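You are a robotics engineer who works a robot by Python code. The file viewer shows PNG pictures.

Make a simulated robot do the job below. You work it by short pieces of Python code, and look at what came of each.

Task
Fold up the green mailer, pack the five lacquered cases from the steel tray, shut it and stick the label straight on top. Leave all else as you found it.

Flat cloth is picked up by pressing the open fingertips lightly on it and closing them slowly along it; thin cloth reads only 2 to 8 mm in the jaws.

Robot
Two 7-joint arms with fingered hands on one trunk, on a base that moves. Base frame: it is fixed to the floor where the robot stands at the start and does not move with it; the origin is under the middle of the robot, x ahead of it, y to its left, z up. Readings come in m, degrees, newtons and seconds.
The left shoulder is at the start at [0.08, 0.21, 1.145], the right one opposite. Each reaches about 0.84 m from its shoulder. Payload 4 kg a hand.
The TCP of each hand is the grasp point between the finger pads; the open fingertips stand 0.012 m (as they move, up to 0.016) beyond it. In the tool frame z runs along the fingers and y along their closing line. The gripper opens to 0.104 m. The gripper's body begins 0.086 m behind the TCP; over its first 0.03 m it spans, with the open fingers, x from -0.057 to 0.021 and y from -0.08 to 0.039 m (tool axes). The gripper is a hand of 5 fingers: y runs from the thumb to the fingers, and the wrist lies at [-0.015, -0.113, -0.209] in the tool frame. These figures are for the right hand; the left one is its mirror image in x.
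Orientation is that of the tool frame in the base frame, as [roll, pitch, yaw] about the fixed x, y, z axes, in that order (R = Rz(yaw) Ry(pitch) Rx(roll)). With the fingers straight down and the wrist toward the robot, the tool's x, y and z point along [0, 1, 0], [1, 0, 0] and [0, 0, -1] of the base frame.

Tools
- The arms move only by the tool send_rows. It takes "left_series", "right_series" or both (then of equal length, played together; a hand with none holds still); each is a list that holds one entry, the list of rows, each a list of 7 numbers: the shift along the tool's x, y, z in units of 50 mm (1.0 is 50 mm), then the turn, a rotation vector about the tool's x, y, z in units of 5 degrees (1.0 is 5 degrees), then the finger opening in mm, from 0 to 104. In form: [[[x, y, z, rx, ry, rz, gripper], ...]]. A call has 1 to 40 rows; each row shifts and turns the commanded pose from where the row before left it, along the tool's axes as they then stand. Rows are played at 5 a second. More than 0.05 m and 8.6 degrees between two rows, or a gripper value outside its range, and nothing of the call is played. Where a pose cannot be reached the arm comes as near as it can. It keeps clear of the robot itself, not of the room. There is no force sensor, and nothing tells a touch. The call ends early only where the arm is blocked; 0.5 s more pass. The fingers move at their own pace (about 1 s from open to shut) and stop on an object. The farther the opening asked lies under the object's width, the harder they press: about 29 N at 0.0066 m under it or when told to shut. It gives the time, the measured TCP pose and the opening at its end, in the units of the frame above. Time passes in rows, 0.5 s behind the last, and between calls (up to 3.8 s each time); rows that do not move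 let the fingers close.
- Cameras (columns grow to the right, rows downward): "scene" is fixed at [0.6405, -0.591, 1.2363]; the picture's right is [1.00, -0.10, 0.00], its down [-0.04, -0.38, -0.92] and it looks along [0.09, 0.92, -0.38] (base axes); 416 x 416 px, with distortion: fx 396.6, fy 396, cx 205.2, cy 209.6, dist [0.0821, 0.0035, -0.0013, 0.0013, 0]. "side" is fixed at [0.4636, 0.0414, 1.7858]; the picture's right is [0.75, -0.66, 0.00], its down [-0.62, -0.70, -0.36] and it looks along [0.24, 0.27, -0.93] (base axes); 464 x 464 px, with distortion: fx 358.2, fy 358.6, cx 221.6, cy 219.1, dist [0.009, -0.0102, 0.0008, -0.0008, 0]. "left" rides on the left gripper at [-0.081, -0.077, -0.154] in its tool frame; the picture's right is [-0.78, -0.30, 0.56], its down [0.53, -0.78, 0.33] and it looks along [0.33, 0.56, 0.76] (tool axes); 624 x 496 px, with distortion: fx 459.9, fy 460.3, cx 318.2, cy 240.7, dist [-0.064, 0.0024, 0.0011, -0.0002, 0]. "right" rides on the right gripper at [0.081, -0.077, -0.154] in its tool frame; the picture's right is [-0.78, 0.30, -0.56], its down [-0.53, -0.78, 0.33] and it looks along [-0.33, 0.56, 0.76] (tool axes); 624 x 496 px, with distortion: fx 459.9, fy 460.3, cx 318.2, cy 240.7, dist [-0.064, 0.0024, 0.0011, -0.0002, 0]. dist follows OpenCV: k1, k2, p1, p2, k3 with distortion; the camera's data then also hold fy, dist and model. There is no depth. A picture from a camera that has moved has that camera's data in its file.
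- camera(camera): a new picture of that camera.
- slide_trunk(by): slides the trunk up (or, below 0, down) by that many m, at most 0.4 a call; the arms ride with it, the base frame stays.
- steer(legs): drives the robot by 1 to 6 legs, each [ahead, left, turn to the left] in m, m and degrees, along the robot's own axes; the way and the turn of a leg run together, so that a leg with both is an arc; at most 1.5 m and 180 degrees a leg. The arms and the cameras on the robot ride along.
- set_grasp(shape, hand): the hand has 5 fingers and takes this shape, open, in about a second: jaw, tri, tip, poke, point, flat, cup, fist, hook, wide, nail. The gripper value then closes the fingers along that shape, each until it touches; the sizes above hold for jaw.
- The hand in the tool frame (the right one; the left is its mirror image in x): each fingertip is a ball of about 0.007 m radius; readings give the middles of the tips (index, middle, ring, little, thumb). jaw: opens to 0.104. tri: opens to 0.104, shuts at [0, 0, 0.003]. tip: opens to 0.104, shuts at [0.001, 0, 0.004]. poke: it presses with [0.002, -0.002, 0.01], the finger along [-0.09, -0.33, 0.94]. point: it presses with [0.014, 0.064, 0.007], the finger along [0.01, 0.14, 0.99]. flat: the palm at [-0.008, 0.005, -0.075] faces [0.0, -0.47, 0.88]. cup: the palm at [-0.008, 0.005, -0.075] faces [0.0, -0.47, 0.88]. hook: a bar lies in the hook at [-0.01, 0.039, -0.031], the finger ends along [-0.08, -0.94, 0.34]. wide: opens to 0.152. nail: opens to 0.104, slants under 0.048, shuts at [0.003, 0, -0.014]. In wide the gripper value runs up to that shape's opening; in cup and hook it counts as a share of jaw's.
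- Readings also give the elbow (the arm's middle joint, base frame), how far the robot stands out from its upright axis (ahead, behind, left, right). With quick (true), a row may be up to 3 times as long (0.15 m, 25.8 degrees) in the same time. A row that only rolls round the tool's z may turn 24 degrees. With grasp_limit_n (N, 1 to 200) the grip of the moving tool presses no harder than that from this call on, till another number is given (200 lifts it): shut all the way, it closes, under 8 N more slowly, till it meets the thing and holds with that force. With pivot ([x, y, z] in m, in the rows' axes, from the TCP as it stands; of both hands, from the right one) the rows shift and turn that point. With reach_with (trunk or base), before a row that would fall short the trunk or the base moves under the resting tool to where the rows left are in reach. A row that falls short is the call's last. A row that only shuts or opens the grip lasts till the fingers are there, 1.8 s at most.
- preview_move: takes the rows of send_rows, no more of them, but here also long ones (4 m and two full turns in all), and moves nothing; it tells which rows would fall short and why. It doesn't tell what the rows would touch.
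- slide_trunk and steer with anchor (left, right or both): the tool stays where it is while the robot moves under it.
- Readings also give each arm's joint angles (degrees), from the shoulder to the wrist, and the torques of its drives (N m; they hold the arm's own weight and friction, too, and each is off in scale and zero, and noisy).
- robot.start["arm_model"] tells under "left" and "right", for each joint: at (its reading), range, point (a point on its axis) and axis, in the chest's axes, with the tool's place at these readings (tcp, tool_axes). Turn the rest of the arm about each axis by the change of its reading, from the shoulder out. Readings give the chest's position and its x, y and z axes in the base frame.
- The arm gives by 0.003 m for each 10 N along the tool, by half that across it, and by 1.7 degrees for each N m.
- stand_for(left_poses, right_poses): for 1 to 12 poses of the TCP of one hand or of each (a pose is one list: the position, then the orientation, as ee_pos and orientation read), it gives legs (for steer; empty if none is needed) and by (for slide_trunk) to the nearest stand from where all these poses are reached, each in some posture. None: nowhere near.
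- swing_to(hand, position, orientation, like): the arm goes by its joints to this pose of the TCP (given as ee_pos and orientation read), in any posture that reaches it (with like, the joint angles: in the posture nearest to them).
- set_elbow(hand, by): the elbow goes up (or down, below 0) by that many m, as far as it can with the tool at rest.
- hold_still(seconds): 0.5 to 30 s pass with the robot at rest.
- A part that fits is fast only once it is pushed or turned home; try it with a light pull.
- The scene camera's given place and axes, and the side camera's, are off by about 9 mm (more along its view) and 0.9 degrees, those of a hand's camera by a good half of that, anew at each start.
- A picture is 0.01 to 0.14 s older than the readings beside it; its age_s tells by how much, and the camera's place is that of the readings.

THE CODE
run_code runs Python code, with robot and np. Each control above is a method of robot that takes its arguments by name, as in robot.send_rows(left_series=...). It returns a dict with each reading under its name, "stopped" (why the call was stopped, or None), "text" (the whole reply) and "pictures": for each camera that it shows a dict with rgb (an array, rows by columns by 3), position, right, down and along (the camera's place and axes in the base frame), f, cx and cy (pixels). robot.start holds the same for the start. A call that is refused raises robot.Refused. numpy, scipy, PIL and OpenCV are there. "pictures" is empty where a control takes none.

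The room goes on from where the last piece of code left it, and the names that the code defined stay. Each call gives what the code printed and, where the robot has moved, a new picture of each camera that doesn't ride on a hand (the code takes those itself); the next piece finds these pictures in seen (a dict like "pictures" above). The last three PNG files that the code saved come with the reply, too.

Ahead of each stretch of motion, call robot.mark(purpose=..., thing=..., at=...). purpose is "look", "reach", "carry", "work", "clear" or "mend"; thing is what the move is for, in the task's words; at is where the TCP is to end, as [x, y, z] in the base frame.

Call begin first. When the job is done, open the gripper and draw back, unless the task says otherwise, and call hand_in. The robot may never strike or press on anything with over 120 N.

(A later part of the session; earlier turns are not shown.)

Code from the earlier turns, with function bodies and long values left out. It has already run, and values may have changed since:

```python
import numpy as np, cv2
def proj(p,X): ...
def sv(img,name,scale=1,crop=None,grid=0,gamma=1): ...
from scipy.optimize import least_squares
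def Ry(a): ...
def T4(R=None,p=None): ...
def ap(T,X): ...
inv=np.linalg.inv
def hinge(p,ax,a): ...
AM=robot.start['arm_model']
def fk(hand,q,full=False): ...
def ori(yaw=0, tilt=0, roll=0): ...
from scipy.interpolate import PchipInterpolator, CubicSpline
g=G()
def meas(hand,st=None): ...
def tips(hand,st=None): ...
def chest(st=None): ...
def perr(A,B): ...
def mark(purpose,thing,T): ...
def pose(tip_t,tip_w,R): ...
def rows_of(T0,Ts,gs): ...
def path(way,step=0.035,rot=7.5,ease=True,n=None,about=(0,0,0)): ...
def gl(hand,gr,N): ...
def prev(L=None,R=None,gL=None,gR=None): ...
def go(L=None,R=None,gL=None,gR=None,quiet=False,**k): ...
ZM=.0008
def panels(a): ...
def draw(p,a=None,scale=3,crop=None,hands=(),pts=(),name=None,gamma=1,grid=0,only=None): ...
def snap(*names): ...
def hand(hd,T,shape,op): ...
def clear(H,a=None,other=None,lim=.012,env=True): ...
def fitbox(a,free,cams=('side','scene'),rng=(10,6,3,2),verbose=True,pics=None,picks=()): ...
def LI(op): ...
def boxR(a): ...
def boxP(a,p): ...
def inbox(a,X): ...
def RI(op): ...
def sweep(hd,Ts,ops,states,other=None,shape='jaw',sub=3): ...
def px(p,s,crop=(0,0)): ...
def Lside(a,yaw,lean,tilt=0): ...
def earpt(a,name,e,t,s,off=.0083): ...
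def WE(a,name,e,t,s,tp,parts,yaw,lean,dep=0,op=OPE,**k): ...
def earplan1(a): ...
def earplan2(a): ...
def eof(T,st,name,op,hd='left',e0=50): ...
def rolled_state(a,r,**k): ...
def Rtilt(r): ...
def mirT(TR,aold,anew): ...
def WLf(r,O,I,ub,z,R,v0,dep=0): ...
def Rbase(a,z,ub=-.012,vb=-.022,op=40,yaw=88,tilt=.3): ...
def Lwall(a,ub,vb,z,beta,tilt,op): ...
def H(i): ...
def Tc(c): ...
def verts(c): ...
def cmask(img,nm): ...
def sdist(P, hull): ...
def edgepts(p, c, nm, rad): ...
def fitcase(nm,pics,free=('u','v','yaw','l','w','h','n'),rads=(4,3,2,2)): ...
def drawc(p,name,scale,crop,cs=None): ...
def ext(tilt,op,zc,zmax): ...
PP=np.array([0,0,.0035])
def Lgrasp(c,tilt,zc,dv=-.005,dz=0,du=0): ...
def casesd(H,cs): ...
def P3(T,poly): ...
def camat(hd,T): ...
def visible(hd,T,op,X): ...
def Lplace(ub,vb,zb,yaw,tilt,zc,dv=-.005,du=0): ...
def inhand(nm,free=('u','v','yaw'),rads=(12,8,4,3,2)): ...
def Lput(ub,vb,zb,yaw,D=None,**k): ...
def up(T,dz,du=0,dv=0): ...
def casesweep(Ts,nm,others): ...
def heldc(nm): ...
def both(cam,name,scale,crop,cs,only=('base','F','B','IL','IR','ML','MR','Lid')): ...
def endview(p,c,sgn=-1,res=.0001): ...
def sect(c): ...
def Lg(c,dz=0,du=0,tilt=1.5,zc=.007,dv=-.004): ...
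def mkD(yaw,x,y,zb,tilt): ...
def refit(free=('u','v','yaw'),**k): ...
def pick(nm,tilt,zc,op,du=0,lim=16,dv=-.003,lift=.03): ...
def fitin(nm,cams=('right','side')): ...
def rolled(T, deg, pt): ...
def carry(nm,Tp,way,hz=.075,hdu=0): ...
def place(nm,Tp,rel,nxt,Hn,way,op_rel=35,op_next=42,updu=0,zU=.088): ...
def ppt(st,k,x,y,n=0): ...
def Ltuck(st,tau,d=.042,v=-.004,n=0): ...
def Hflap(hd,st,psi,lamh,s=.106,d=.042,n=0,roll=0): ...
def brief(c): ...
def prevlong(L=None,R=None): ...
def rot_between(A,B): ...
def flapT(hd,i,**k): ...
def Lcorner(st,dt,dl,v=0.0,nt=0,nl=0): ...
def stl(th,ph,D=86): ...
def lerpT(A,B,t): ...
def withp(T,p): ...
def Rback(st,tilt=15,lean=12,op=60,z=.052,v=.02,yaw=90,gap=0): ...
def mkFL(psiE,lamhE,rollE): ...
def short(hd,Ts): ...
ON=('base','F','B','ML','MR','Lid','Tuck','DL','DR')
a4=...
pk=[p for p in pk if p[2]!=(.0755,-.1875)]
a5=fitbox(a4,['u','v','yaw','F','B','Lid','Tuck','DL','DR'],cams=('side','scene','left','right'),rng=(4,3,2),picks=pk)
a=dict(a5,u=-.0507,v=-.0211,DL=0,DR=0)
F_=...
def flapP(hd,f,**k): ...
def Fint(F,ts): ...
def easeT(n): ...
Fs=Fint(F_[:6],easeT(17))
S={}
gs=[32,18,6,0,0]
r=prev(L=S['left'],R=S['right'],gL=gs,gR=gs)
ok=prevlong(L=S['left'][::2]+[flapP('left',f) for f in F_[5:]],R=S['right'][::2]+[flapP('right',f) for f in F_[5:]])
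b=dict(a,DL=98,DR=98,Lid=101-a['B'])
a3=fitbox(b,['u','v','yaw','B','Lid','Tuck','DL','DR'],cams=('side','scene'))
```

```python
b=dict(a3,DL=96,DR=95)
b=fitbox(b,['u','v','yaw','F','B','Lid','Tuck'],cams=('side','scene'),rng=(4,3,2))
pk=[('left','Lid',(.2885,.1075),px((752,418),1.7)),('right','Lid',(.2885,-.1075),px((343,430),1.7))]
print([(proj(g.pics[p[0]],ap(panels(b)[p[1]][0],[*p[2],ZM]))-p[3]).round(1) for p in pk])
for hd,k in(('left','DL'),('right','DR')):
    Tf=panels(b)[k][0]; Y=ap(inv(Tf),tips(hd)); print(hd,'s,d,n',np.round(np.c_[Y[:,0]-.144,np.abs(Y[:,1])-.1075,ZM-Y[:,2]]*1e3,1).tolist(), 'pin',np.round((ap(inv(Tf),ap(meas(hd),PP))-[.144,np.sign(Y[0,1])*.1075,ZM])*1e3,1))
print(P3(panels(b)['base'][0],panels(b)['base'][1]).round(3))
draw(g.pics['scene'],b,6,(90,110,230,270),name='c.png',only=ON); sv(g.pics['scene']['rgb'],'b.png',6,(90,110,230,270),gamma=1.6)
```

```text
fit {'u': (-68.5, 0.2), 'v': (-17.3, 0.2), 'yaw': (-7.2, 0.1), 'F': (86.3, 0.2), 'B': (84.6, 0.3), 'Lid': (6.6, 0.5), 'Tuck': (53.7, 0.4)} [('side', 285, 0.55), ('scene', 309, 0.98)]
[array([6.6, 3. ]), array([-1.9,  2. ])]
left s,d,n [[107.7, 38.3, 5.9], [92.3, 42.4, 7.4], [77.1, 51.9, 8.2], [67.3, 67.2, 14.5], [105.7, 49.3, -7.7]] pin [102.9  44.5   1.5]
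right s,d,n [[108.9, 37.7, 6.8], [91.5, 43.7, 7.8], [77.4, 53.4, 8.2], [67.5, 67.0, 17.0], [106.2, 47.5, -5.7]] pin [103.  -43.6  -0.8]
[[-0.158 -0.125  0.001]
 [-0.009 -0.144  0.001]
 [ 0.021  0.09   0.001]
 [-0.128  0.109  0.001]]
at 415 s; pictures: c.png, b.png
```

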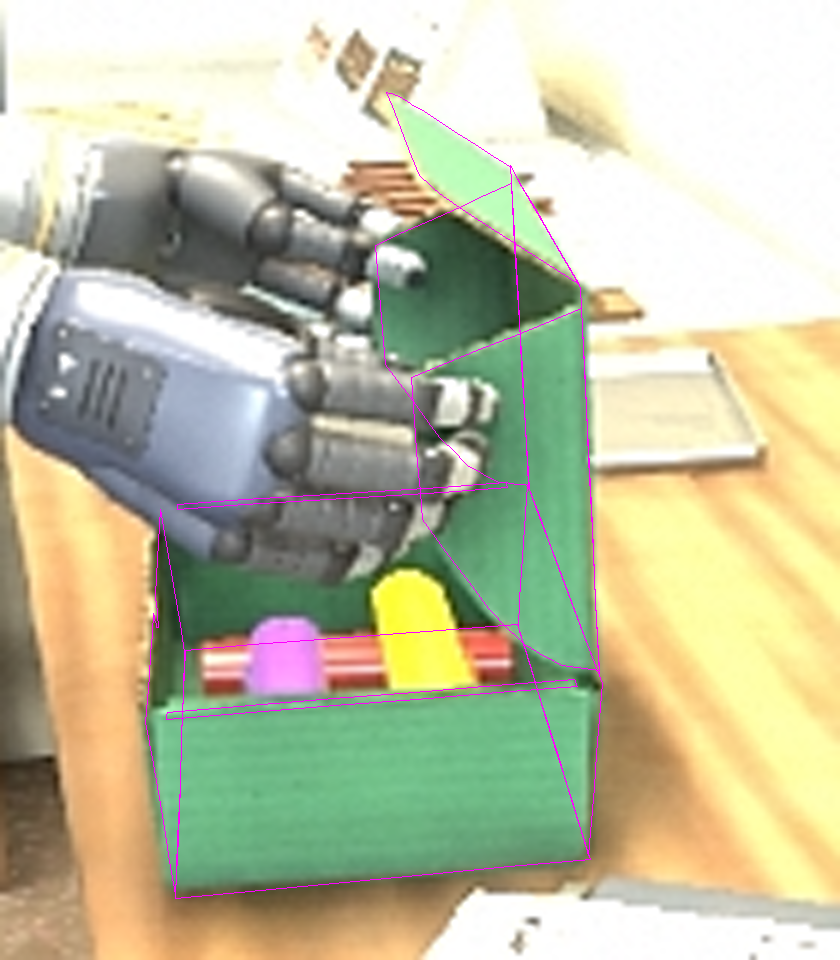

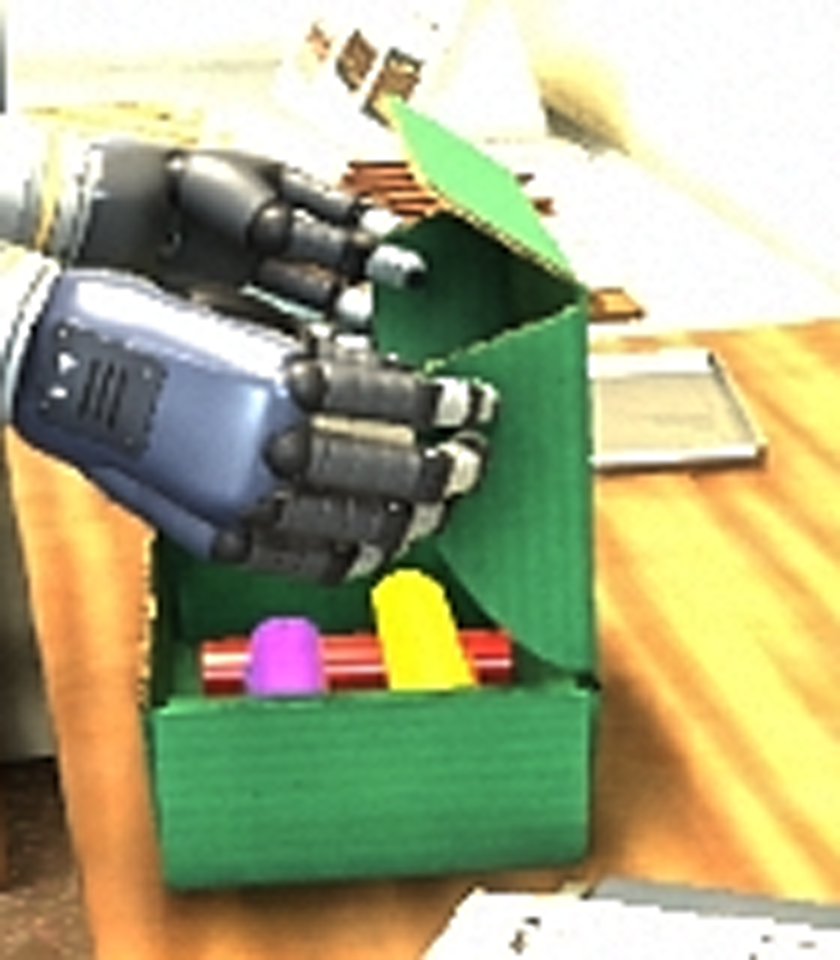

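```python
def linkframes(hd,q):
    m=AM[hd]; T=np.eye(4); out=[]; pts=[]; axs=[]
    for i in range(7):
        ax=np.array(m['axis'][i]); ax=ax/np.linalg.norm(ax); pts.append(ap(T,m['point'][i])); axs.append(T[:3,:3]@ax)
        T=T@hinge(m['point'][i],ax,q[i]-m['at'][i]); out.append(T)
    return out,np.array(pts),np.array(axs)
def regress(hd,q):
    Fr,pts,axs=linkframes(hd,q); Y=np.zeros((7,28)); gz=np.array([0,0,9.81])
    for j in range(7):
        for i in range(j,7):
            Y[j,4*i]=axs[j]@np.cross(pts[i]-pts[j],gz)
            for k in range(3): Y[j,4*i+1+k]=axs[j]@np.cross(Fr[i][:3,k]*.1,gz)
    return Y
GM={}
for hd in('left','right'):
    seen_=set(); Q=[];Tq_=[]
    for l in g.log:
        if hd+'_joint torques' in l:
            key=tuple(np.round(l[hd+'_joint angles'],0))
            if key in seen_: continue
            seen_.add(key); Q.append(l[hd+'_joint angles']); Tq_.append(l[hd+'_joint torques'])
    Ys=np.array([regress(hd,q) for q in Q]); Tq_=np.array(Tq_); sig=np.array([.3,.4,.2,.25,.08,.05,.05])
    def res(x): return np.r_[(((Ys@x[:28])*(1+x[28:35])+x[35:42]-Tq_)/sig).ravel(),x[:28]*.2,x[28:35]/.04,x[35:42]/.3]
    s=least_squares(res,np.zeros(42),loss='cauchy',f_scale=3); s=least_squares(res,s.x,loss='cauchy',f_scale=1); GM[hd]=s.x
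    print(hd,len(Q),np.median(np.abs(res(s.x)[:Tq_.size].reshape(-1,7)*sig),0).round(2))
def wrench(hd,st=None,pt=PP,moment=True):
    st=st or g.st; q=st[hd+'_joint angles']; x=GM[hd]; dt=(np.array(st[hd+'_joint torques'])-x[35:42])/(1+x[28:35])-regress(hd,q)@x[:28]
    F,pts,axs=fk(hd,q,True); J=np.c_[np.cross(axs,ap(F,pt)-pts),axs]; w=1/np.array([.3,.4,.2,.25,.08,.05,.05])
    A=np.vstack([J*w[:,None],np.c_[np.zeros((3,3)),np.eye(3)/(.5 if moment else .02)]]); f=np.linalg.lstsq(A,np.r_[dt*w,0,0,0],rcond=None)[0]; R=boxR(a).T@chest(st)[:3,:3]
    return (R@f[:3]).round(1),(R@f[3:]).round(2)
for hd in('left','right'): print(hd,'force, moment by the hand (box axes)',wrench(hd))
for l in g.log[-6:]: print(l['time'],wrench('left',l),wrench('right',l))
```

```text
left 78 [0.28 0.76 0.34 0.49 0.09 0.12 0.04]
right 83 [0.36 0.49 0.23 0.27 0.09 0.11 0.04]
left force, moment by the hand (box axes) (array([ 2.3, -6.8, -4.7]), array([-0.09,  0.45,  0.14]))
right force, moment by the hand (box axes) (array([ 5.4,  7.8, -6.1]), array([ 0.07,  0.59, -0.24]))
391.3 (array([-0.7,  0.9,  0. ]), array([-0.22, -0.12, -0.11])) (array([ 0.4, -0. ,  0.7]), array([-0.07,  0.11,  0.08]))
393.9 (array([ 1.3, -0. , -2.2]), array([0.04, 0.27, 0.09])) (array([ 0.3, -0.4,  0.7]), array([0.01, 0.12, 0.08]))
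397.2 (array([-1.7,  0.9, -0.6]), array([-0.14, -0.41,  0.05])) (array([0.8, 0. , 0.6]), array([-0.11,  0.13,  0.13]))
403.4 (array([ 1. , -0.3, -7.9]), array([-0.16, -0.4 ,  0.13])) (array([-0.3,  0.5,  0. ]), array([-0.02, -0.09, -0.1 ]))
408.7 (array([-0.4,  0.4,  0.7]), array([ 0.16,  0.15, -0.03])) (array([ 1.2,  1. , -1.3]), array([ 0.22, -0.25,  0.05]))
415.3 (array([ 2.3, -6.8, -4.7]), array([-0.09,  0.45,  0.14])) (array([ 5.4,  7.8, -6.1]), array([ 0.07,  0.59, -0.24]))
at 415 s; pictures: none, as the robot has not moved
```

```python
a=dict(b,u=-.0688,v=-.0165)
def Hidx(hd,st,psi,lamh,op=10,s=.108,d=.038,n=.0058):
    T=Hflap(hd,st,psi,lamh); sg=1 if hd=='left' else -1
    return pose(LI(op) if hd=='left' else RI(op),ppt(st,'DL' if hd=='left' else 'DR',.144+s,sg*(.1075+d),n),T[:3,:3])
def stF(lam,ph,du=0): return dict(a,u=a['u']+du,DL=ph,DR=ph,Lid=lam-a['B'])
for hd in('left','right'): print(hd,perr(Hidx(hd,stF(91.2,97),64,70),meas(hd)),perr(Hidx(hd,stF(91.2,97),64,70),g.cmd[hd]))
G_=[(91.2,97,64,70,0),(100,98,64,71,.0005),(110,98,64,73,.0015),(120,97,64,75,.0025),(129,95,63,77,.003)]
for lam,ph,psi,lh,du in G_:
    st=stF(lam,ph,du); T=Hidx('left',st,psi,lh,n=.0078); print(lam,clear(hand('left',T,'jaw',10),st,lim=.012,env=False))
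def Gint(ts): G=np.array(G_); return PchipInterpolator((G[:,0]-G[0,0])/(G[-1,0]-G[0,0]),G)(ts)
S={hd:[Hidx(hd,stF(f[0],f[1],f[4]),f[2],f[3]) for f in np.vstack([[G_[0]]*3,Gint(easeT(12))])] for hd in('left','right')}
for hd in S: S[hd][0]=lerpT(g.cmd[hd],S[hd][1],.6)
r=prev(L=S['left'],R=S['right'],gL=10,gR=10)
```

```text
left (array([-2.5, -2.3,  1.5]), array([-0.1,  1.1, -1. ])) (array([-3.1,  1.9,  7.1]), array([-0. ,  0. , -0.3]))
right (array([-1.9,  7.4,  1.4]), array([0.2, 0.6, 0.5])) (array([-3.9,  3.4,  7.1]), array([ 0. , -0. , -0.3]))
91.2 {'DL': ('i3', 0.0)}
100 {'DL': ('i3', 0.0)}
110 {'DL': ('i3', 0.0)}
120 {'DL': ('i3', 0.1)}
129 {'OL': ('l3', 8.3), 'ML': ('l3', 8.3), 'IL': ('l3', 11.4), 'DL': ('i3', 0.0)}
preview: every row is in reach
left fingertips at the last pose, as now bent (base frame): [[0.553, 0.42, 0.95], [0.551, 0.421, 0.934], [0.544, 0.42, 0.918], [0.529, 0.425, 0.906], [0.546, 0.406, 0.947]]
right fingertips at the last pose, as now bent (base frame): [[0.576, 0.21, 0.952], [0.573, 0.209, 0.934], [0.565, 0.208, 0.92], [0.553, 0.2, 0.907], [0.566, 0.222, 0.948]]
at 415 s; pictures: scene, side
```

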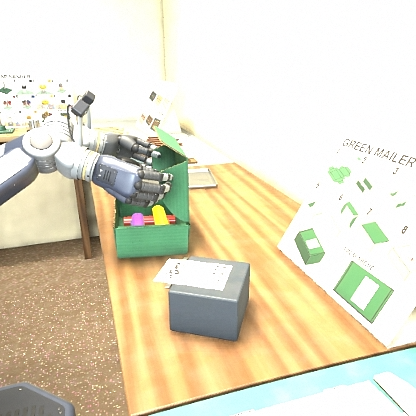

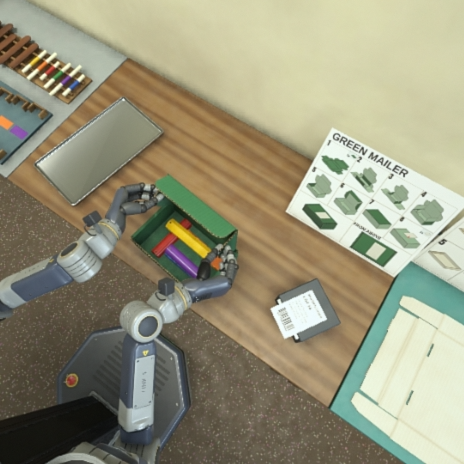

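```python
mark('work','lid of the mailer',S['left'][-1]); go(L=S['left'],R=S['right'],gL=10,gR=10,grasp_limit_n=200); snap()
print(wrench('left'),wrench('right'))
b=fitbox(stF(127,95,.002),['u','v','yaw','F','B','Lid','Tuck'],cams=('side','scene'))
def onflap(b):
    for hd,k in(('left','DL'),('right','DR')):
        Tf=panels(b)[k][0]; Y=ap(inv(Tf),tips(hd)); print(hd,'s,d,n',np.round(np.c_[Y[:,0]-.144,np.abs(Y[:,1])-.1075,ZM-Y[:,2]]*1e3,1).tolist())
onflap(b)
draw(g.pics['right'],b,1.7,None,name='b.png',only=ON); draw(g.pics['left'],b,1.7,None,name='a.png',only=ON); sv(g.pics['scene']['rgb'],'c.png',6,(90,110,230,270),gamma=1.6)
```

```text
t 418.9 stopped None chest [-0.56   0.003  0.394]
left tcp [-0.0807  0.0877  0.1244] err [-1.3  0.6 -1.3] [-0.2 -0.1  0.2] gap 0.0084 q [81.1, 28.1, -134.3, 112.2, -54.9, -61.9, 169.1] elbow [-0.47   0.367  0.133]
   tips [[-0.072, 0.0947, 0.1277], [-0.0738, 0.0947, 0.1115], [-0.0796, 0.0954, 0.097], [-0.0938, 0.1037, 0.0844], [-0.0847, 0.0793, 0.1258]]
   tool tips [[-0.005, 0.0102, 0.0024], [0.0112, 0.0109, 0.0042], [0.0267, 0.0098, 0.002], [0.0423, 0.0102, -0.0116], [-0.0007, -0.0093, 0.0011]] tau [-0.97, 1.44, 1.61, 5.6, -0.75, 0.52, -0.18]
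right tcp [-0.1047 -0.1159  0.1263] err [ 0.2 -2.4  0.6] [-0.2  0.1 -0.2] gap 0.0102 q [-16.3, -17.3, -19.9, 112.7, -75.5, -55.5, 160.3] elbow [-0.582 -0.244  0.113]
   tips [[-0.0968, -0.1243, 0.1316], [-0.1, -0.1252, 0.1136], [-0.1081, -0.1232, 0.0988], [-0.1209, -0.1299, 0.0863], [-0.1057, -0.1049, 0.1275]]
   tool tips [[0.0071, 0.01, 0.0033], [-0.0111, 0.0116, 0.0037], [-0.0274, 0.0085, 0.0], [-0.0423, 0.0119, -0.0115], [0.0007, -0.0108, 0.0025]] tau [-0.17, 2.98, -1.54, 5.77, -0.75, 0.78, -0.38]
(array([ 2.2, -1.6, -0.6]), array([ 0.02,  0.31, -0.02])) (array([ 0.5,  2.3, -0.3]), array([ 0.  ,  0.33, -0.05]))
fit {'u': (-71.4, 0.2), 'v': (-20.0, 0.2), 'yaw': (-6.8, 0.1), 'F': (85.9, 0.3), 'B': (87.5, 0.2), 'Lid': (36.7, 0.3), 'Tuck': (52.7, 0.8)} [('side', 341, 0.49), ('scene', 323, 0.97)]
left s,d,n [[99.5, 43.0, 10.1], [87.1, 53.5, 10.8], [78.3, 66.5, 11.9], [76.4, 85.3, 20.2], [104.0, 54.4, -5.7]]
right s,d,n [[102.0, 40.5, 2.6], [88.8, 52.9, 5.0], [81.2, 68.1, 5.2], [77.6, 84.3, 14.8], [104.9, 53.5, -14.6]]
at 419 s; pictures: scene, side, b.png, a.png, c.png
```

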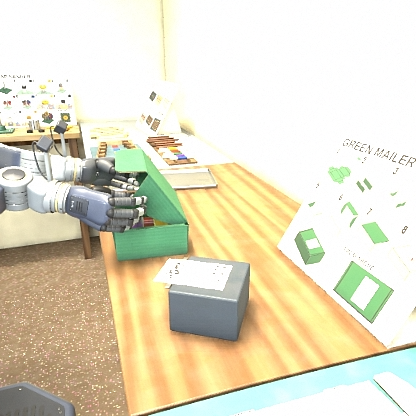

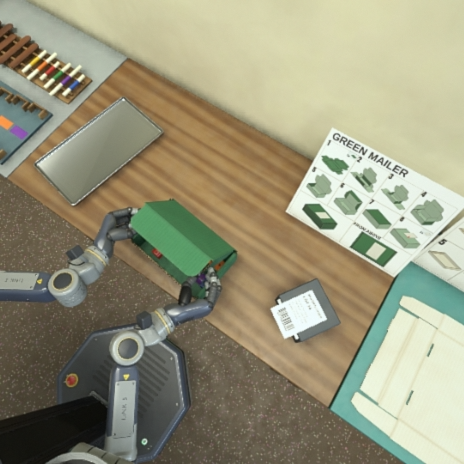

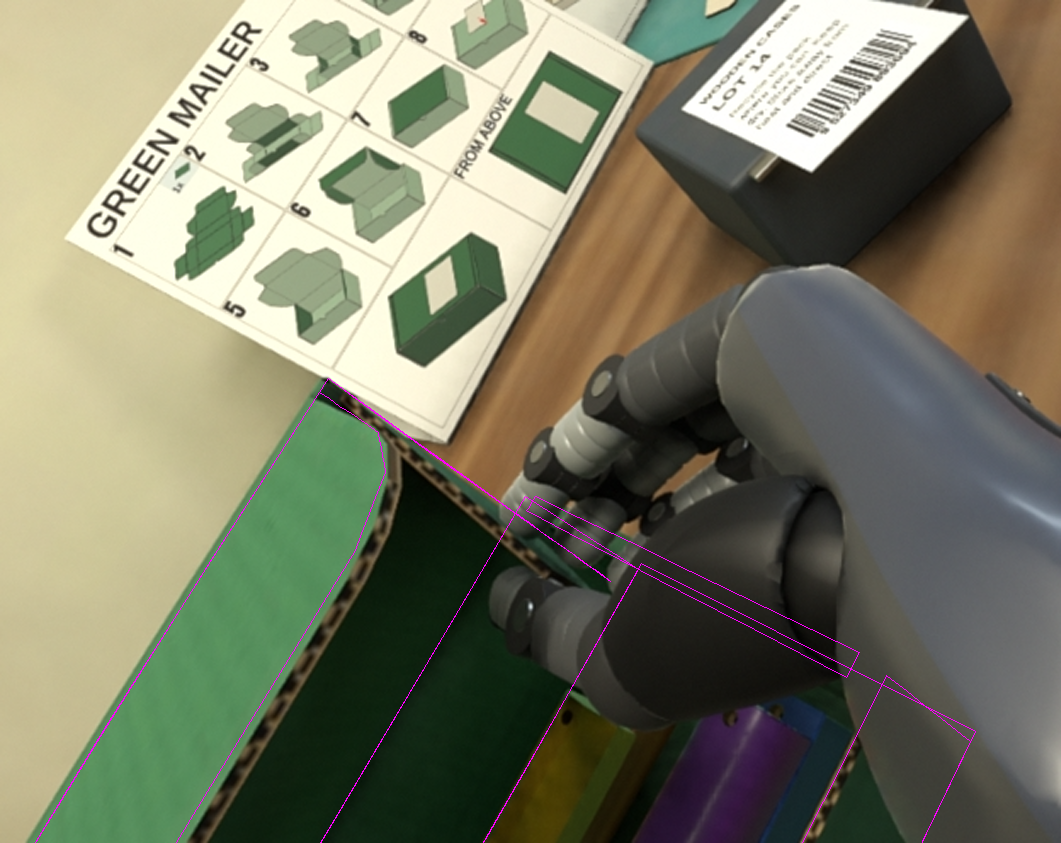

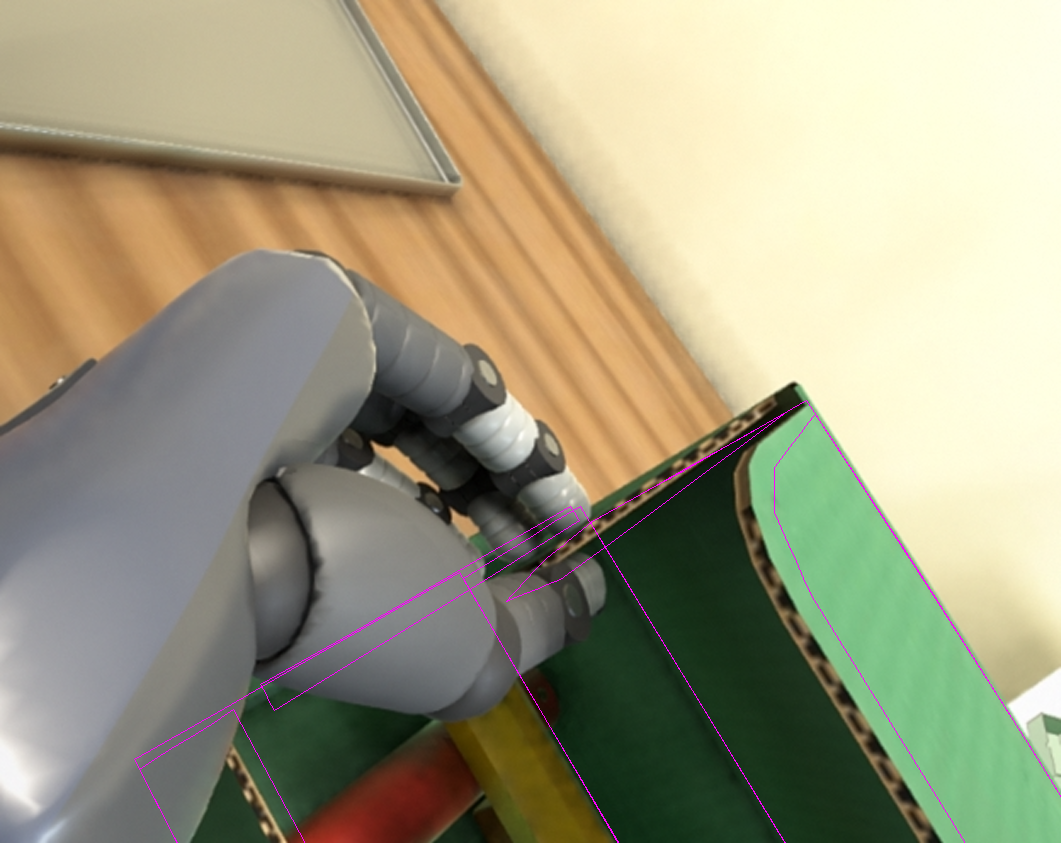

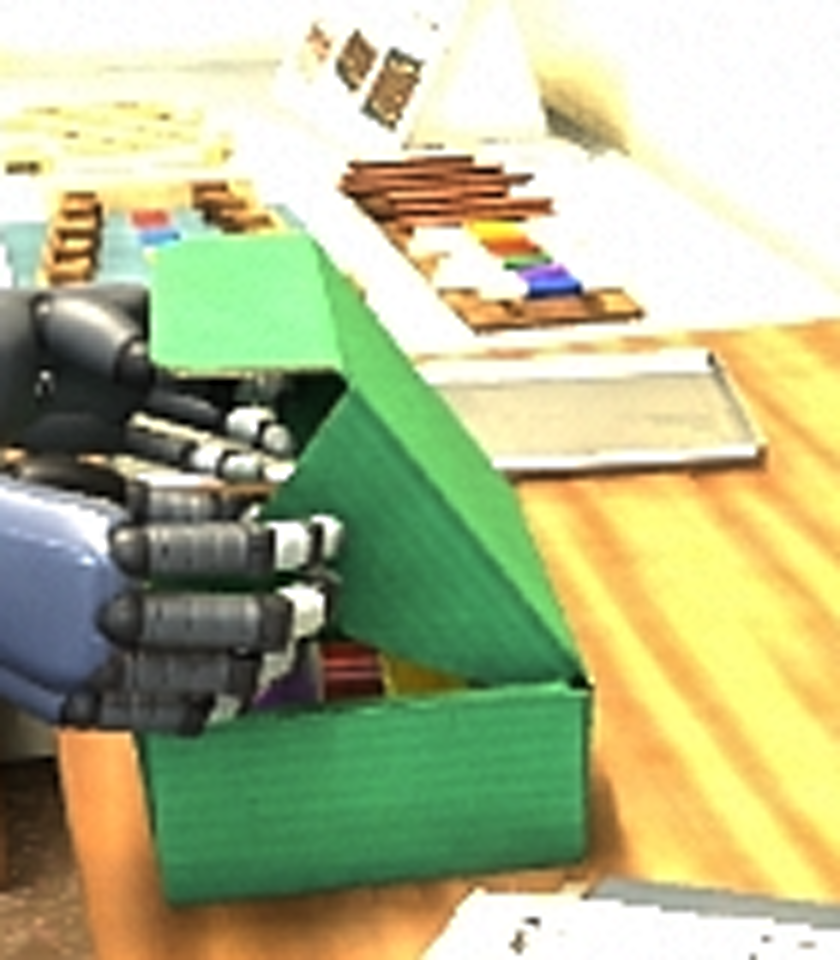

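```python
a=dict(b,v=b['v']+.0025,u=b['u']-.0005,Tuck=54)
sv(g.pics['side']['rgb'],'a.png',8,(120,185,250,310))
def Rcorner(st,dt,dl,v=0.0,nt=0,nl=0): return Lcorner(st,dt,dl,v,nt,nl)
def Back(hd,st,tilt=10,lean=12,op=40,z=.052,v=-.02,yaw=90,gap=0):
    sg=1 if hd=='right' else -1
    R=boxR(st)@Ry(lean)@ori(yaw*sg,tilt); return pose(RI(op) if hd=='right' else LI(op),ppt(st,'B',.0748+z,v,.0083+gap),R)
def stl(th,ph,D=88): return dict(a,Tuck=ph,DL=D,DR=D,Lid=180-th-a['B'])
CC=[Lcorner(stl(th,ph),.04,.025) for th,ph in((48,56),(40,72),(35,84),(30,95),(26,101),(19,101))]
print([(round(c[1]),round(c[2])) for c in CC])
for hd,oh in(('right','left'),('left','right')):
    sg=1 if hd=='left' else -1
    out=meas(hd)@T4(None,[0,0,-.04])
    seq=[out,withp(lerpT(out,CC[0][0],.4),boxP(a,[-.08,sg*.14,.19])),withp(lerpT(out,CC[0][0],.8),boxP(a,[-.05,sg*.06,.22]))]+[c[0] for c in CC]
    print(hd,'front',rot_between(out,CC[0][0]),short(hd,seq))
    for yaw,lean,tilt in((90,12,10),(75,15,10),(65,20,10)):
        Tb=Back(hd,stl(48,56),tilt,lean,op=30,v=-sg*.015,yaw=yaw)
        print('   back',yaw,lean,rot_between(out,Tb),clear(hand(hd,Tb,'jaw',30),stl(45,56),hand(oh,CC[0][0],'jaw',50),lim=.008,env=False))
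        for nm,w in(('a',[withp(lerpT(out,Tb,.33),boxP(a,[-.02,sg*.18,.14])),withp(lerpT(out,Tb,.67),boxP(a,[.08,sg*.14,.11]))]),('b',[withp(lerpT(out,Tb,.25),boxP(a,[.02,sg*.18,.14])),withp(lerpT(out,Tb,.5),boxP(a,[.09,sg*.15,.12])),withp(lerpT(out,Tb,.8),boxP(a,[.11,sg*.07,.09]))])):
            print('      ',nm,short(hd,[out]+w+[Tb]))
```

```text
[(51, -13), (48, 5), (45, 18), (42, 30), (40, 38), (40, 45)]
right front 106 row 2 (row 2: the arm would meet the robot's body; short by 
   back 90 12 155 {'B': ('i3', 0.6), 'Lid': ('i2', 2.3)}
       a row 3, 4 (row 3: joint 1 at its end (1 is at the shoulder); 
       b row 4, 5 (row 4: joint 1 at its end (1 is at the shoulder); 
   back 75 15 144 {'B': ('t2', -7.7), 'Lid': ('t2', -7.1)}
       a row 3, 4 (row 3: joint 1 at its end (1 is at the shoulder); 
       b row 4, 5 (row 4: joint 1 at its end (1 is at the shoulder); 
   back 65 20 137 {'B': ('t2', -3.8), 'Lid': ('t2', -9.9), 'other': ('cam', 'palm', 32.8)}
       a row 3, 4 (row 3: joint 2 at its end (1 is at the shoulder); 
       b row 4, 5 (row 4: joint 1, 2, 7 at its end (1 is at the shoul
left front 106 ok
   back 90 12 154 {'B': ('i3', 0.5), 'Lid': ('i2', 2.3)}
       a row 2 (row 2: joint 1, 7 at its end (1 is at the shoulder); 
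       b ok
   back 75 15 143 {'B': ('t2', -7.7), 'Lid': ('t2', -7.1)}
       a ok
       b ok
   back 65 20 137 {'B': ('t2', -3.8), 'Lid': ('t2', -9.9), 'other': ('cam', 'palm', 32.8)}
       a ok
       b ok
at 419 s; pictures: scene, side, a.png
```

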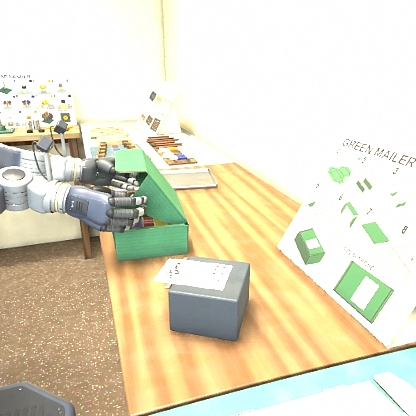

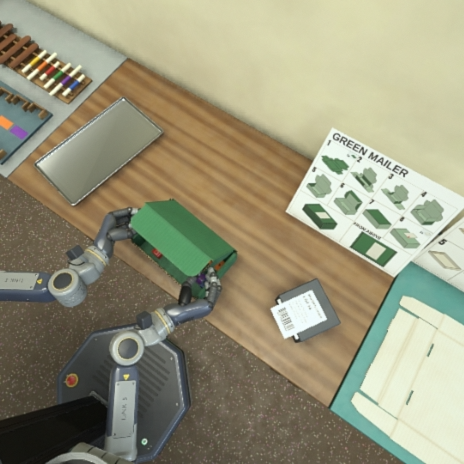

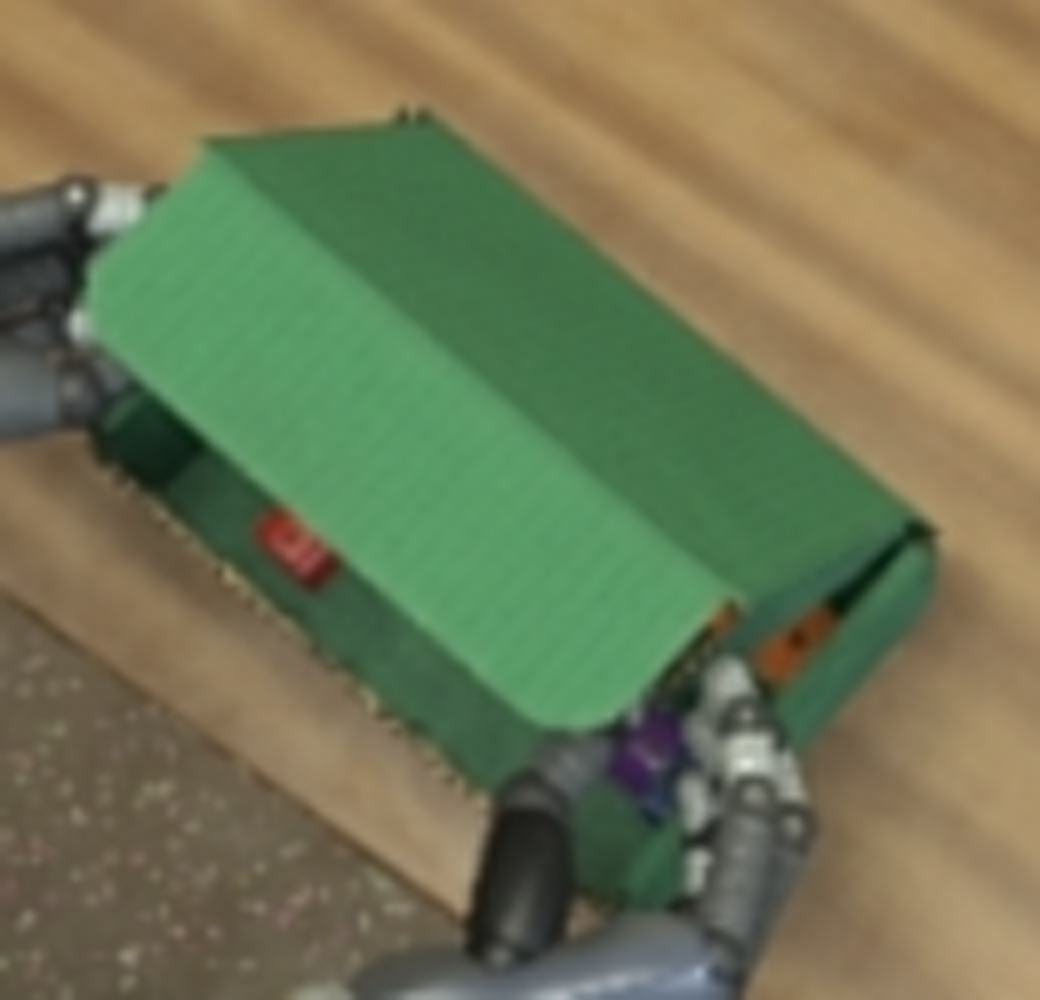

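```python
def short(hd,Ts):
    r=robot.preview_move(**{hd+'_series':[rows_of(g.cmd[hd],Ts,[40]*len(Ts))]}); t=r['text'].split('\n')[0]
    return 'ok' if 'short' not in t else t[t.index('row'):][:120]
def Hidx(hd,st,psi,lamh,op=10,s=.108,d=.038,n=.0058,roll=0):
    T=Hflap(hd,st,psi,lamh,roll=roll); sg=1 if hd=='left' else -1
    return pose(LI(op) if hd=='left' else RI(op),ppt(st,'DL' if hd=='left' else 'DR',.144+s,sg*(.1075+d),n),T[:3,:3])
onflap(dict(a,DL=95,DR=95))
E={}
for hd,(s_,d_) in(('left',(.0995,.043)),('right',(.102,.0405))):
    print(hd,perr(Hidx(hd,stF(124.2,95),63,77,s=s_,d=d_),g.cmd[hd]))
    for roll in(10,-10):
        T=Hidx(hd,stF(133,93),58,75,s=s_,d=d_,roll=roll,n=.0078); print('  ',roll,clear(hand(hd,T,'jaw',10),stF(133,93),lim=.012,env=False))
    E[hd]=Hidx(hd,stF(133,93),58,75,s=s_,d=d_,roll=10)
T1=E['right']; C0=CC[0][0]
for nm,w in {'a':[(.0,[-.055,-.135,.125]),(.2,[-.05,-.18,.15]),(.5,[-.02,-.16,.2]),(.85,[-.03,-.06,.225])],
             'b':[(.0,[-.05,-.135,.125]),(.35,[-.04,-.17,.16]),(.7,[-.04,-.12,.21]),(1,[-.04,-.04,.215])],
             'c':[(.1,[-.05,-.14,.125]),(.3,[-.01,-.19,.16]),(.6,[.0,-.15,.21]),(.9,[-.02,-.06,.225])]}.items():
    print(nm,short('right',[T1]+[withp(lerpT(T1,C0,t),boxP(a,p)) for t,p in w]+[c[0] for c in CC]))
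print(inbox(a,T1[:3,3]),inbox(a,C0[:3,3]))
```

```text
left s,d,n [[99.1, 42.5, 7.6], [86.6, 53.0, 8.3], [77.9, 66.0, 9.4], [75.9, 84.9, 17.7], [103.5, 53.9, -8.2]]
right s,d,n [[101.5, 39.6, 5.0], [88.4, 52.1, 7.4], [80.8, 67.3, 7.6], [77.2, 83.4, 17.2], [104.5, 52.6, -12.2]]
left (array([-4.5, -1.8, -1.6]), array([0. , 0. , 0.5]))
   10 {'eFL': ('l3', 8.5), 'OL': ('r3', 4.5), 'ML': ('r3', 4.5), 'IL': ('r3', 8.0), 'DL': ('i3', 0.1)}
   -10 {'eFL': ('l3', -3.1), 'OL': ('l3', -6.7), 'ML': ('l3', -6.7), 'IL': ('l3', -1.1), 'DL': ('m3', -1.7)}
right (array([-2.1, -1.5,  1.9]), array([0. , 0. , 0.5]))
   10 {'eFR': ('l3', 9.6), 'OR': ('l3', 6.9), 'MR': ('l3', 6.9), 'IR': ('r3', 10.9), 'DR': ('i3', 0.1)}
   -10 {'eFR': ('l3', 0.3), 'OR': ('l3', -3.2), 'MR': ('l3', -3.2), 'IR': ('l3', 0.4), 'DR': ('m3', -1.7)}
a ok
b ok
c ok
[-0.03238231 -0.10415372  0.11137662] [-2.65575126e-02 -3.46944695e-18  1.75291143e-01]
at 419 s; pictures: scene, side
```

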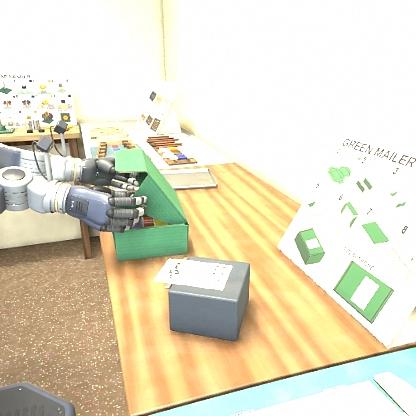

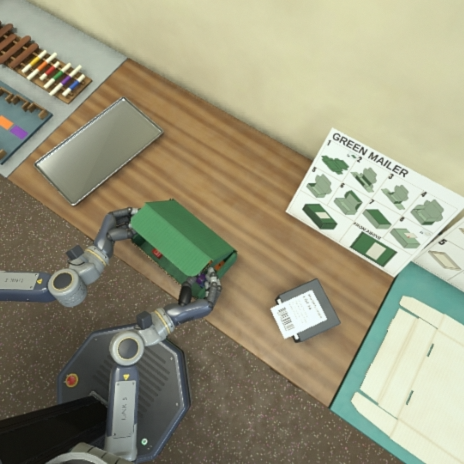

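```python
hp=ppt(a,'Lid',.144,0); hax=boxR(a)@np.array([0,-1.,0])
S={}
for hd in('left','right'):
    tp=LI(10) if hd=='left' else RI(10); P0=ap(g.cmd[hd],tp); P1=ap(hinge(hp,hax,9.5),P0); R1=Hflap(hd,a,60,76,roll=10)[:3,:3]
    S[hd]=[pose(tp,ap(hinge(hp,hax,9.5*t),P0),lerpT(g.cmd[hd],T4(R1),t)[:3,:3]) for t in easeT(5)]
    print(hd,clear(hand(hd,S[hd][-1],'jaw',10),stF(132.5,94),lim=.01,env=False))
st=stl(47.5,55,88); T1=S['right'][-1]; Ch=up(Lcorner(st,.04,.025)[0],.03)
Rw=[T1]+[withp(lerpT(T1,Ch,t),boxP(a,p)) for t,p in [(.02,[-.062,-.116,.115]),(.15,[-.066,-.15,.13]),(.4,[-.04,-.175,.175]),(.75,[-.03,-.11,.215])]]+[Ch]
Rtr=path(Rw,step=.03,rot=8); gR=[10]*5+[20,28]+[30]*5+[40,50,58]
Rs=S['right']+[T1,T1]+Rtr; print(len(Rs))
o=sweep('right',Rtr,gl('right',gR,len(Rs))[7:],st,hand('left',S['left'][-1],'jaw',10))
r=prev(L=S['left'],R=Rs,gL=10,gR=gR)
```

```text
left {'eFL': ('l3', 7.2), 'OL': ('l3', 4.9), 'ML': ('l3', 4.9), 'IL': ('r3', 8.0), 'DL': ('i3', -0.6)}
right {'eFR': ('l3', 3.6), 'OR': ('l3', 1.2), 'MR': ('l3', 1.2), 'IR': ('r3', 5.9), 'DR': ('i3', -4.2)}
23
{'DR': ('i3', 3.9, 0)}
preview: every row is in reach
left fingertips at the last pose, as now bent (base frame): [[0.545, 0.422, 0.933], [0.544, 0.424, 0.917], [0.538, 0.427, 0.902], [0.524, 0.434, 0.89], [0.535, 0.405, 0.928]]
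right fingertips at the last pose, as now bent (base frame): [[0.56, 0.32, 1.021], [0.562, 0.302, 1.02], [0.563, 0.286, 1.024], [0.57, 0.272, 1.035], [0.54, 0.312, 1.026]]
at 419 s; pictures: scene, side
```

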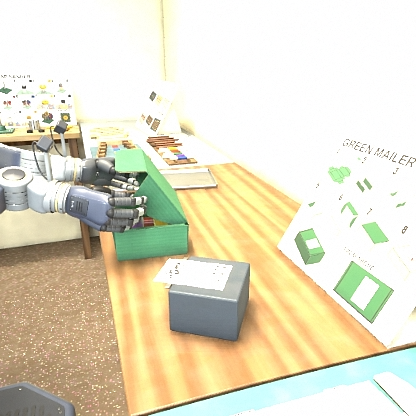

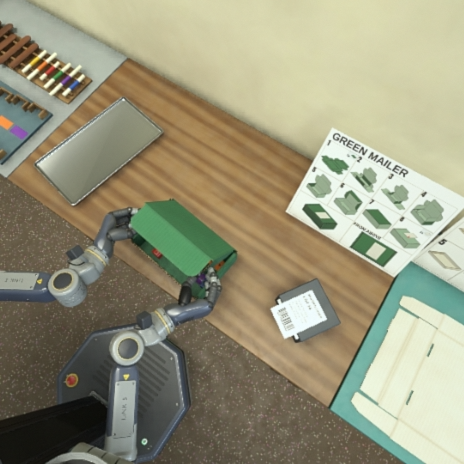

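```python
o=sweep('right',Rtr[3:],gl('right',gR,len(Rs))[10:],stl(57,55,88))
Ls=S['left']+[up(S['left'][-1],0,0,.0015),up(S['left'][-1],0,0,.003)]
assert min([9]+[v[-2] for v in o.values()])>0
mark('work','lid of the mailer',S['right'][-1]); go(L=Ls[:5],R=Rs[:5],gL=10,gR=10)
mark('reach','front edge of the mailer lid',Ch); go(L=Ls[5:],R=Rs[5:],gL=10,gR=gR[5:]); snap()
b=fitbox(stl(48,54,88),['u','v','yaw','F','B','Lid','Tuck'],cams=('side','scene'))
draw(g.pics['right'],b,1.7,None,name='b.png',only=ON); draw(g.pics['left'],b,1.7,None,name='a.png',only=ON); sv(g.pics['scene']['rgb'],'c.png',6,(90,110,230,270),gamma=1.6)
```

```text
{'Lid': ('m3', -0.3, 12), 'Tuck': ('m3', 0.2, 12)}
Traceback (most recent call last):
  File "code255", line 3, in <module>
    assert min([9]+[v[-2] for v in o.values()])>0
           ^^^^^^^^^^^^^^^^^^^^^^^^^^^^^^^^^^^^^^
AssertionError
at 419 s; pictures: none, as the robot has not moved
```

```python
Ch=up(Lcorner(st,.04,.025)[0],.036)
Rw=[T1]+[withp(lerpT(T1,Ch,t),boxP(a,p)) for t,p in [(.02,[-.062,-.116,.115]),(.15,[-.066,-.15,.13]),(.4,[-.04,-.175,.178]),(.75,[-.03,-.11,.22])]]+[Ch]
Rtr=path(Rw,step=.03,rot=8); Rs=S['right']+[T1,T1]+Rtr
o=sweep('right',Rtr[3:],gl('right',gR,len(Rs))[10:],stl(57,55,88)); r=prev(L=Ls,R=Rs,gL=10,gR=gR)
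assert min([9]+[v[-2] for v in o.values()])>0 and 'short' not in r['text']
mark('work','lid of the mailer',S['right'][-1]); go(L=Ls[:5],R=Rs[:5],gL=10,gR=10)
mark('reach','front edge of the mailer lid',Ch); go(L=Ls[5:],R=Rs[5:],gL=10,gR=gR[5:]); snap()
b=fitbox(stl(48,54,88),['u','v','yaw','F','B','Lid','Tuck'],cams=('side','scene'))
draw(g.pics['right'],b,1.7,None,name='b.png',only=ON); draw(g.pics['left'],b,1.7,None,name='a.png',only=ON); sv(g.pics['scene']['rgb'],'c.png',6,(90,110,230,270),gamma=1.6)
```

```text
{'Lid': ('m3', 3.2, 12), 'Tuck': ('m3', 3.2, 12)}
preview: every row is in reach
left fingertips at the last pose, as now bent (base frame): [[0.544, 0.425, 0.933], [0.543, 0.427, 0.917], [0.537, 0.43, 0.902], [0.523, 0.437, 0.89], [0.535, 0.408, 0.928]]
right fingertips at the last pose, as now bent (base frame): [[0.559, 0.32, 1.027], [0.562, 0.302, 1.026], [0.563, 0.286, 1.03], [0.57, 0.272, 1.041], [0.54, 0.312, 1.032]]
t 420.4 stopped None chest [-0.561  0.003  0.394]
left tcp [-0.0877  0.0899  0.1081] err [ 0.4  0.3 -0.5] [-0.2 -0.1 -0. ] gap 0.0103 q [88.3, 30.8, -141.8, 108.7, -66.1, -55.1, 172.5] elbow [-0.489  0.383  0.142]
   tips [[-0.0771, 0.0939, 0.1145], [-0.0792, 0.0978, 0.0968], [-0.0836, 0.1008, 0.0821], [-0.096, 0.1118, 0.0696], [-0.0918, 0.0821, 0.1083]]
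   tool tips [[-0.007, 0.0099, 0.0045], [0.0112, 0.0109, 0.0042], [0.0267, 0.0098, 0.002], [0.0423, 0.0102, -0.0116], [-0.0009, -0.0087, 0.0014]] tau [-1.25, 1.59, 1.22, 6.0, -0.92, 0.37, -0.05]
right tcp [-0.1139 -0.1146  0.1091] err [ 0.2 -0.7  0.8] [-0.1 -0.3 -0.4] gap 0.0086 q [-18.5, -22.7, -14.8, 109.8, -87.1, -46.1, 166.0] elbow [-0.605 -0.254  0.126]
   tips [[-0.106, -0.1225, 0.1158], [-0.1077, -0.1252, 0.0981], [-0.115, -0.126, 0.0828], [-0.1279, -0.1356, 0.0734], [-0.1158, -0.1024, 0.109]]
   tool tips [[0.0068, 0.0108, 0.0027], [-0.0111, 0.0116, 0.0037], [-0.0274, 0.0085, 0.0], [-0.04, 0.0115, -0.0134], [0.0012, -0.0119, 0.0031]] tau [-0.78, 0.55, -1.71, 3.98, -0.29, 0.69, -0.39]
t 425.4 stopped None chest [-0.559  0.004  0.394]
left tcp [-0.0881  0.092   0.1075] err [-0.  -0.7 -1.1] [-0.3 -0.1 -0. ] gap 0.0096 q [89.9, 30.6, -142.6, 109.0, -66.4, -54.3, 172.3] elbow [-0.491  0.378  0.143]
   tips [[-0.0778, 0.097, 0.1135], [-0.0807, 0.1009, 0.0967], [-0.0831, 0.1068, 0.081], [-0.0934, 0.118, 0.0686], [-0.0936, 0.0806, 0.1067]]
   tool tips [[-0.0064, 0.0106, 0.0038], [0.011, 0.0111, 0.0026], [0.0276, 0.0135, 0.0005], [0.043, 0.0154, -0.0117], [-0.0003, -0.0123, 0.0027]] tau [-0.16, 1.54, 2.32, 5.87, -1.1, -0.05, -0.03]
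right tcp [-0.0993 -0.0142  0.211 ] err [-0.2  0.1  0.3] [-0.2 -0.1 -0.1] gap 0.0578 q [-65.0, 61.8, 47.9, 97.0, -57.7, -105.4, -2.3] elbow [-0.384  0.03   0.239]
   tips [[-0.064, -0.0125, 0.1994], [-0.0656, -0.0292, 0.1991], [-0.0678, -0.045, 0.2028], [-0.0634, -0.0619, 0.2146], [-0.1357, -0.0098, 0.2162]]
   tool tips [[0.0059, 0.0365, 0.0038], [-0.0109, 0.037, 0.004], [-0.0268, 0.0359, 0.0005], [-0.0431, 0.0396, -0.0123], [0.0, -0.037, 0.0029]] tau [0.74, 12.34, -3.9, 2.74, 0.01, 0.72, -0.22]
fit {'u': (-79.5, 1.2), 'v': (-11.2, 0.3), 'yaw': (4.5, 0.4), 'F': (95.2, 0.8), 'B': (46.9, 1.5), 'Lid': (85.0, 1.6), 'Tuck': (54.0, 15.0)} [('side', 83, 0.9), ('scene', 88, 0.96)]
at 425 s; pictures: scene, side, b.png, a.png, c.png
```

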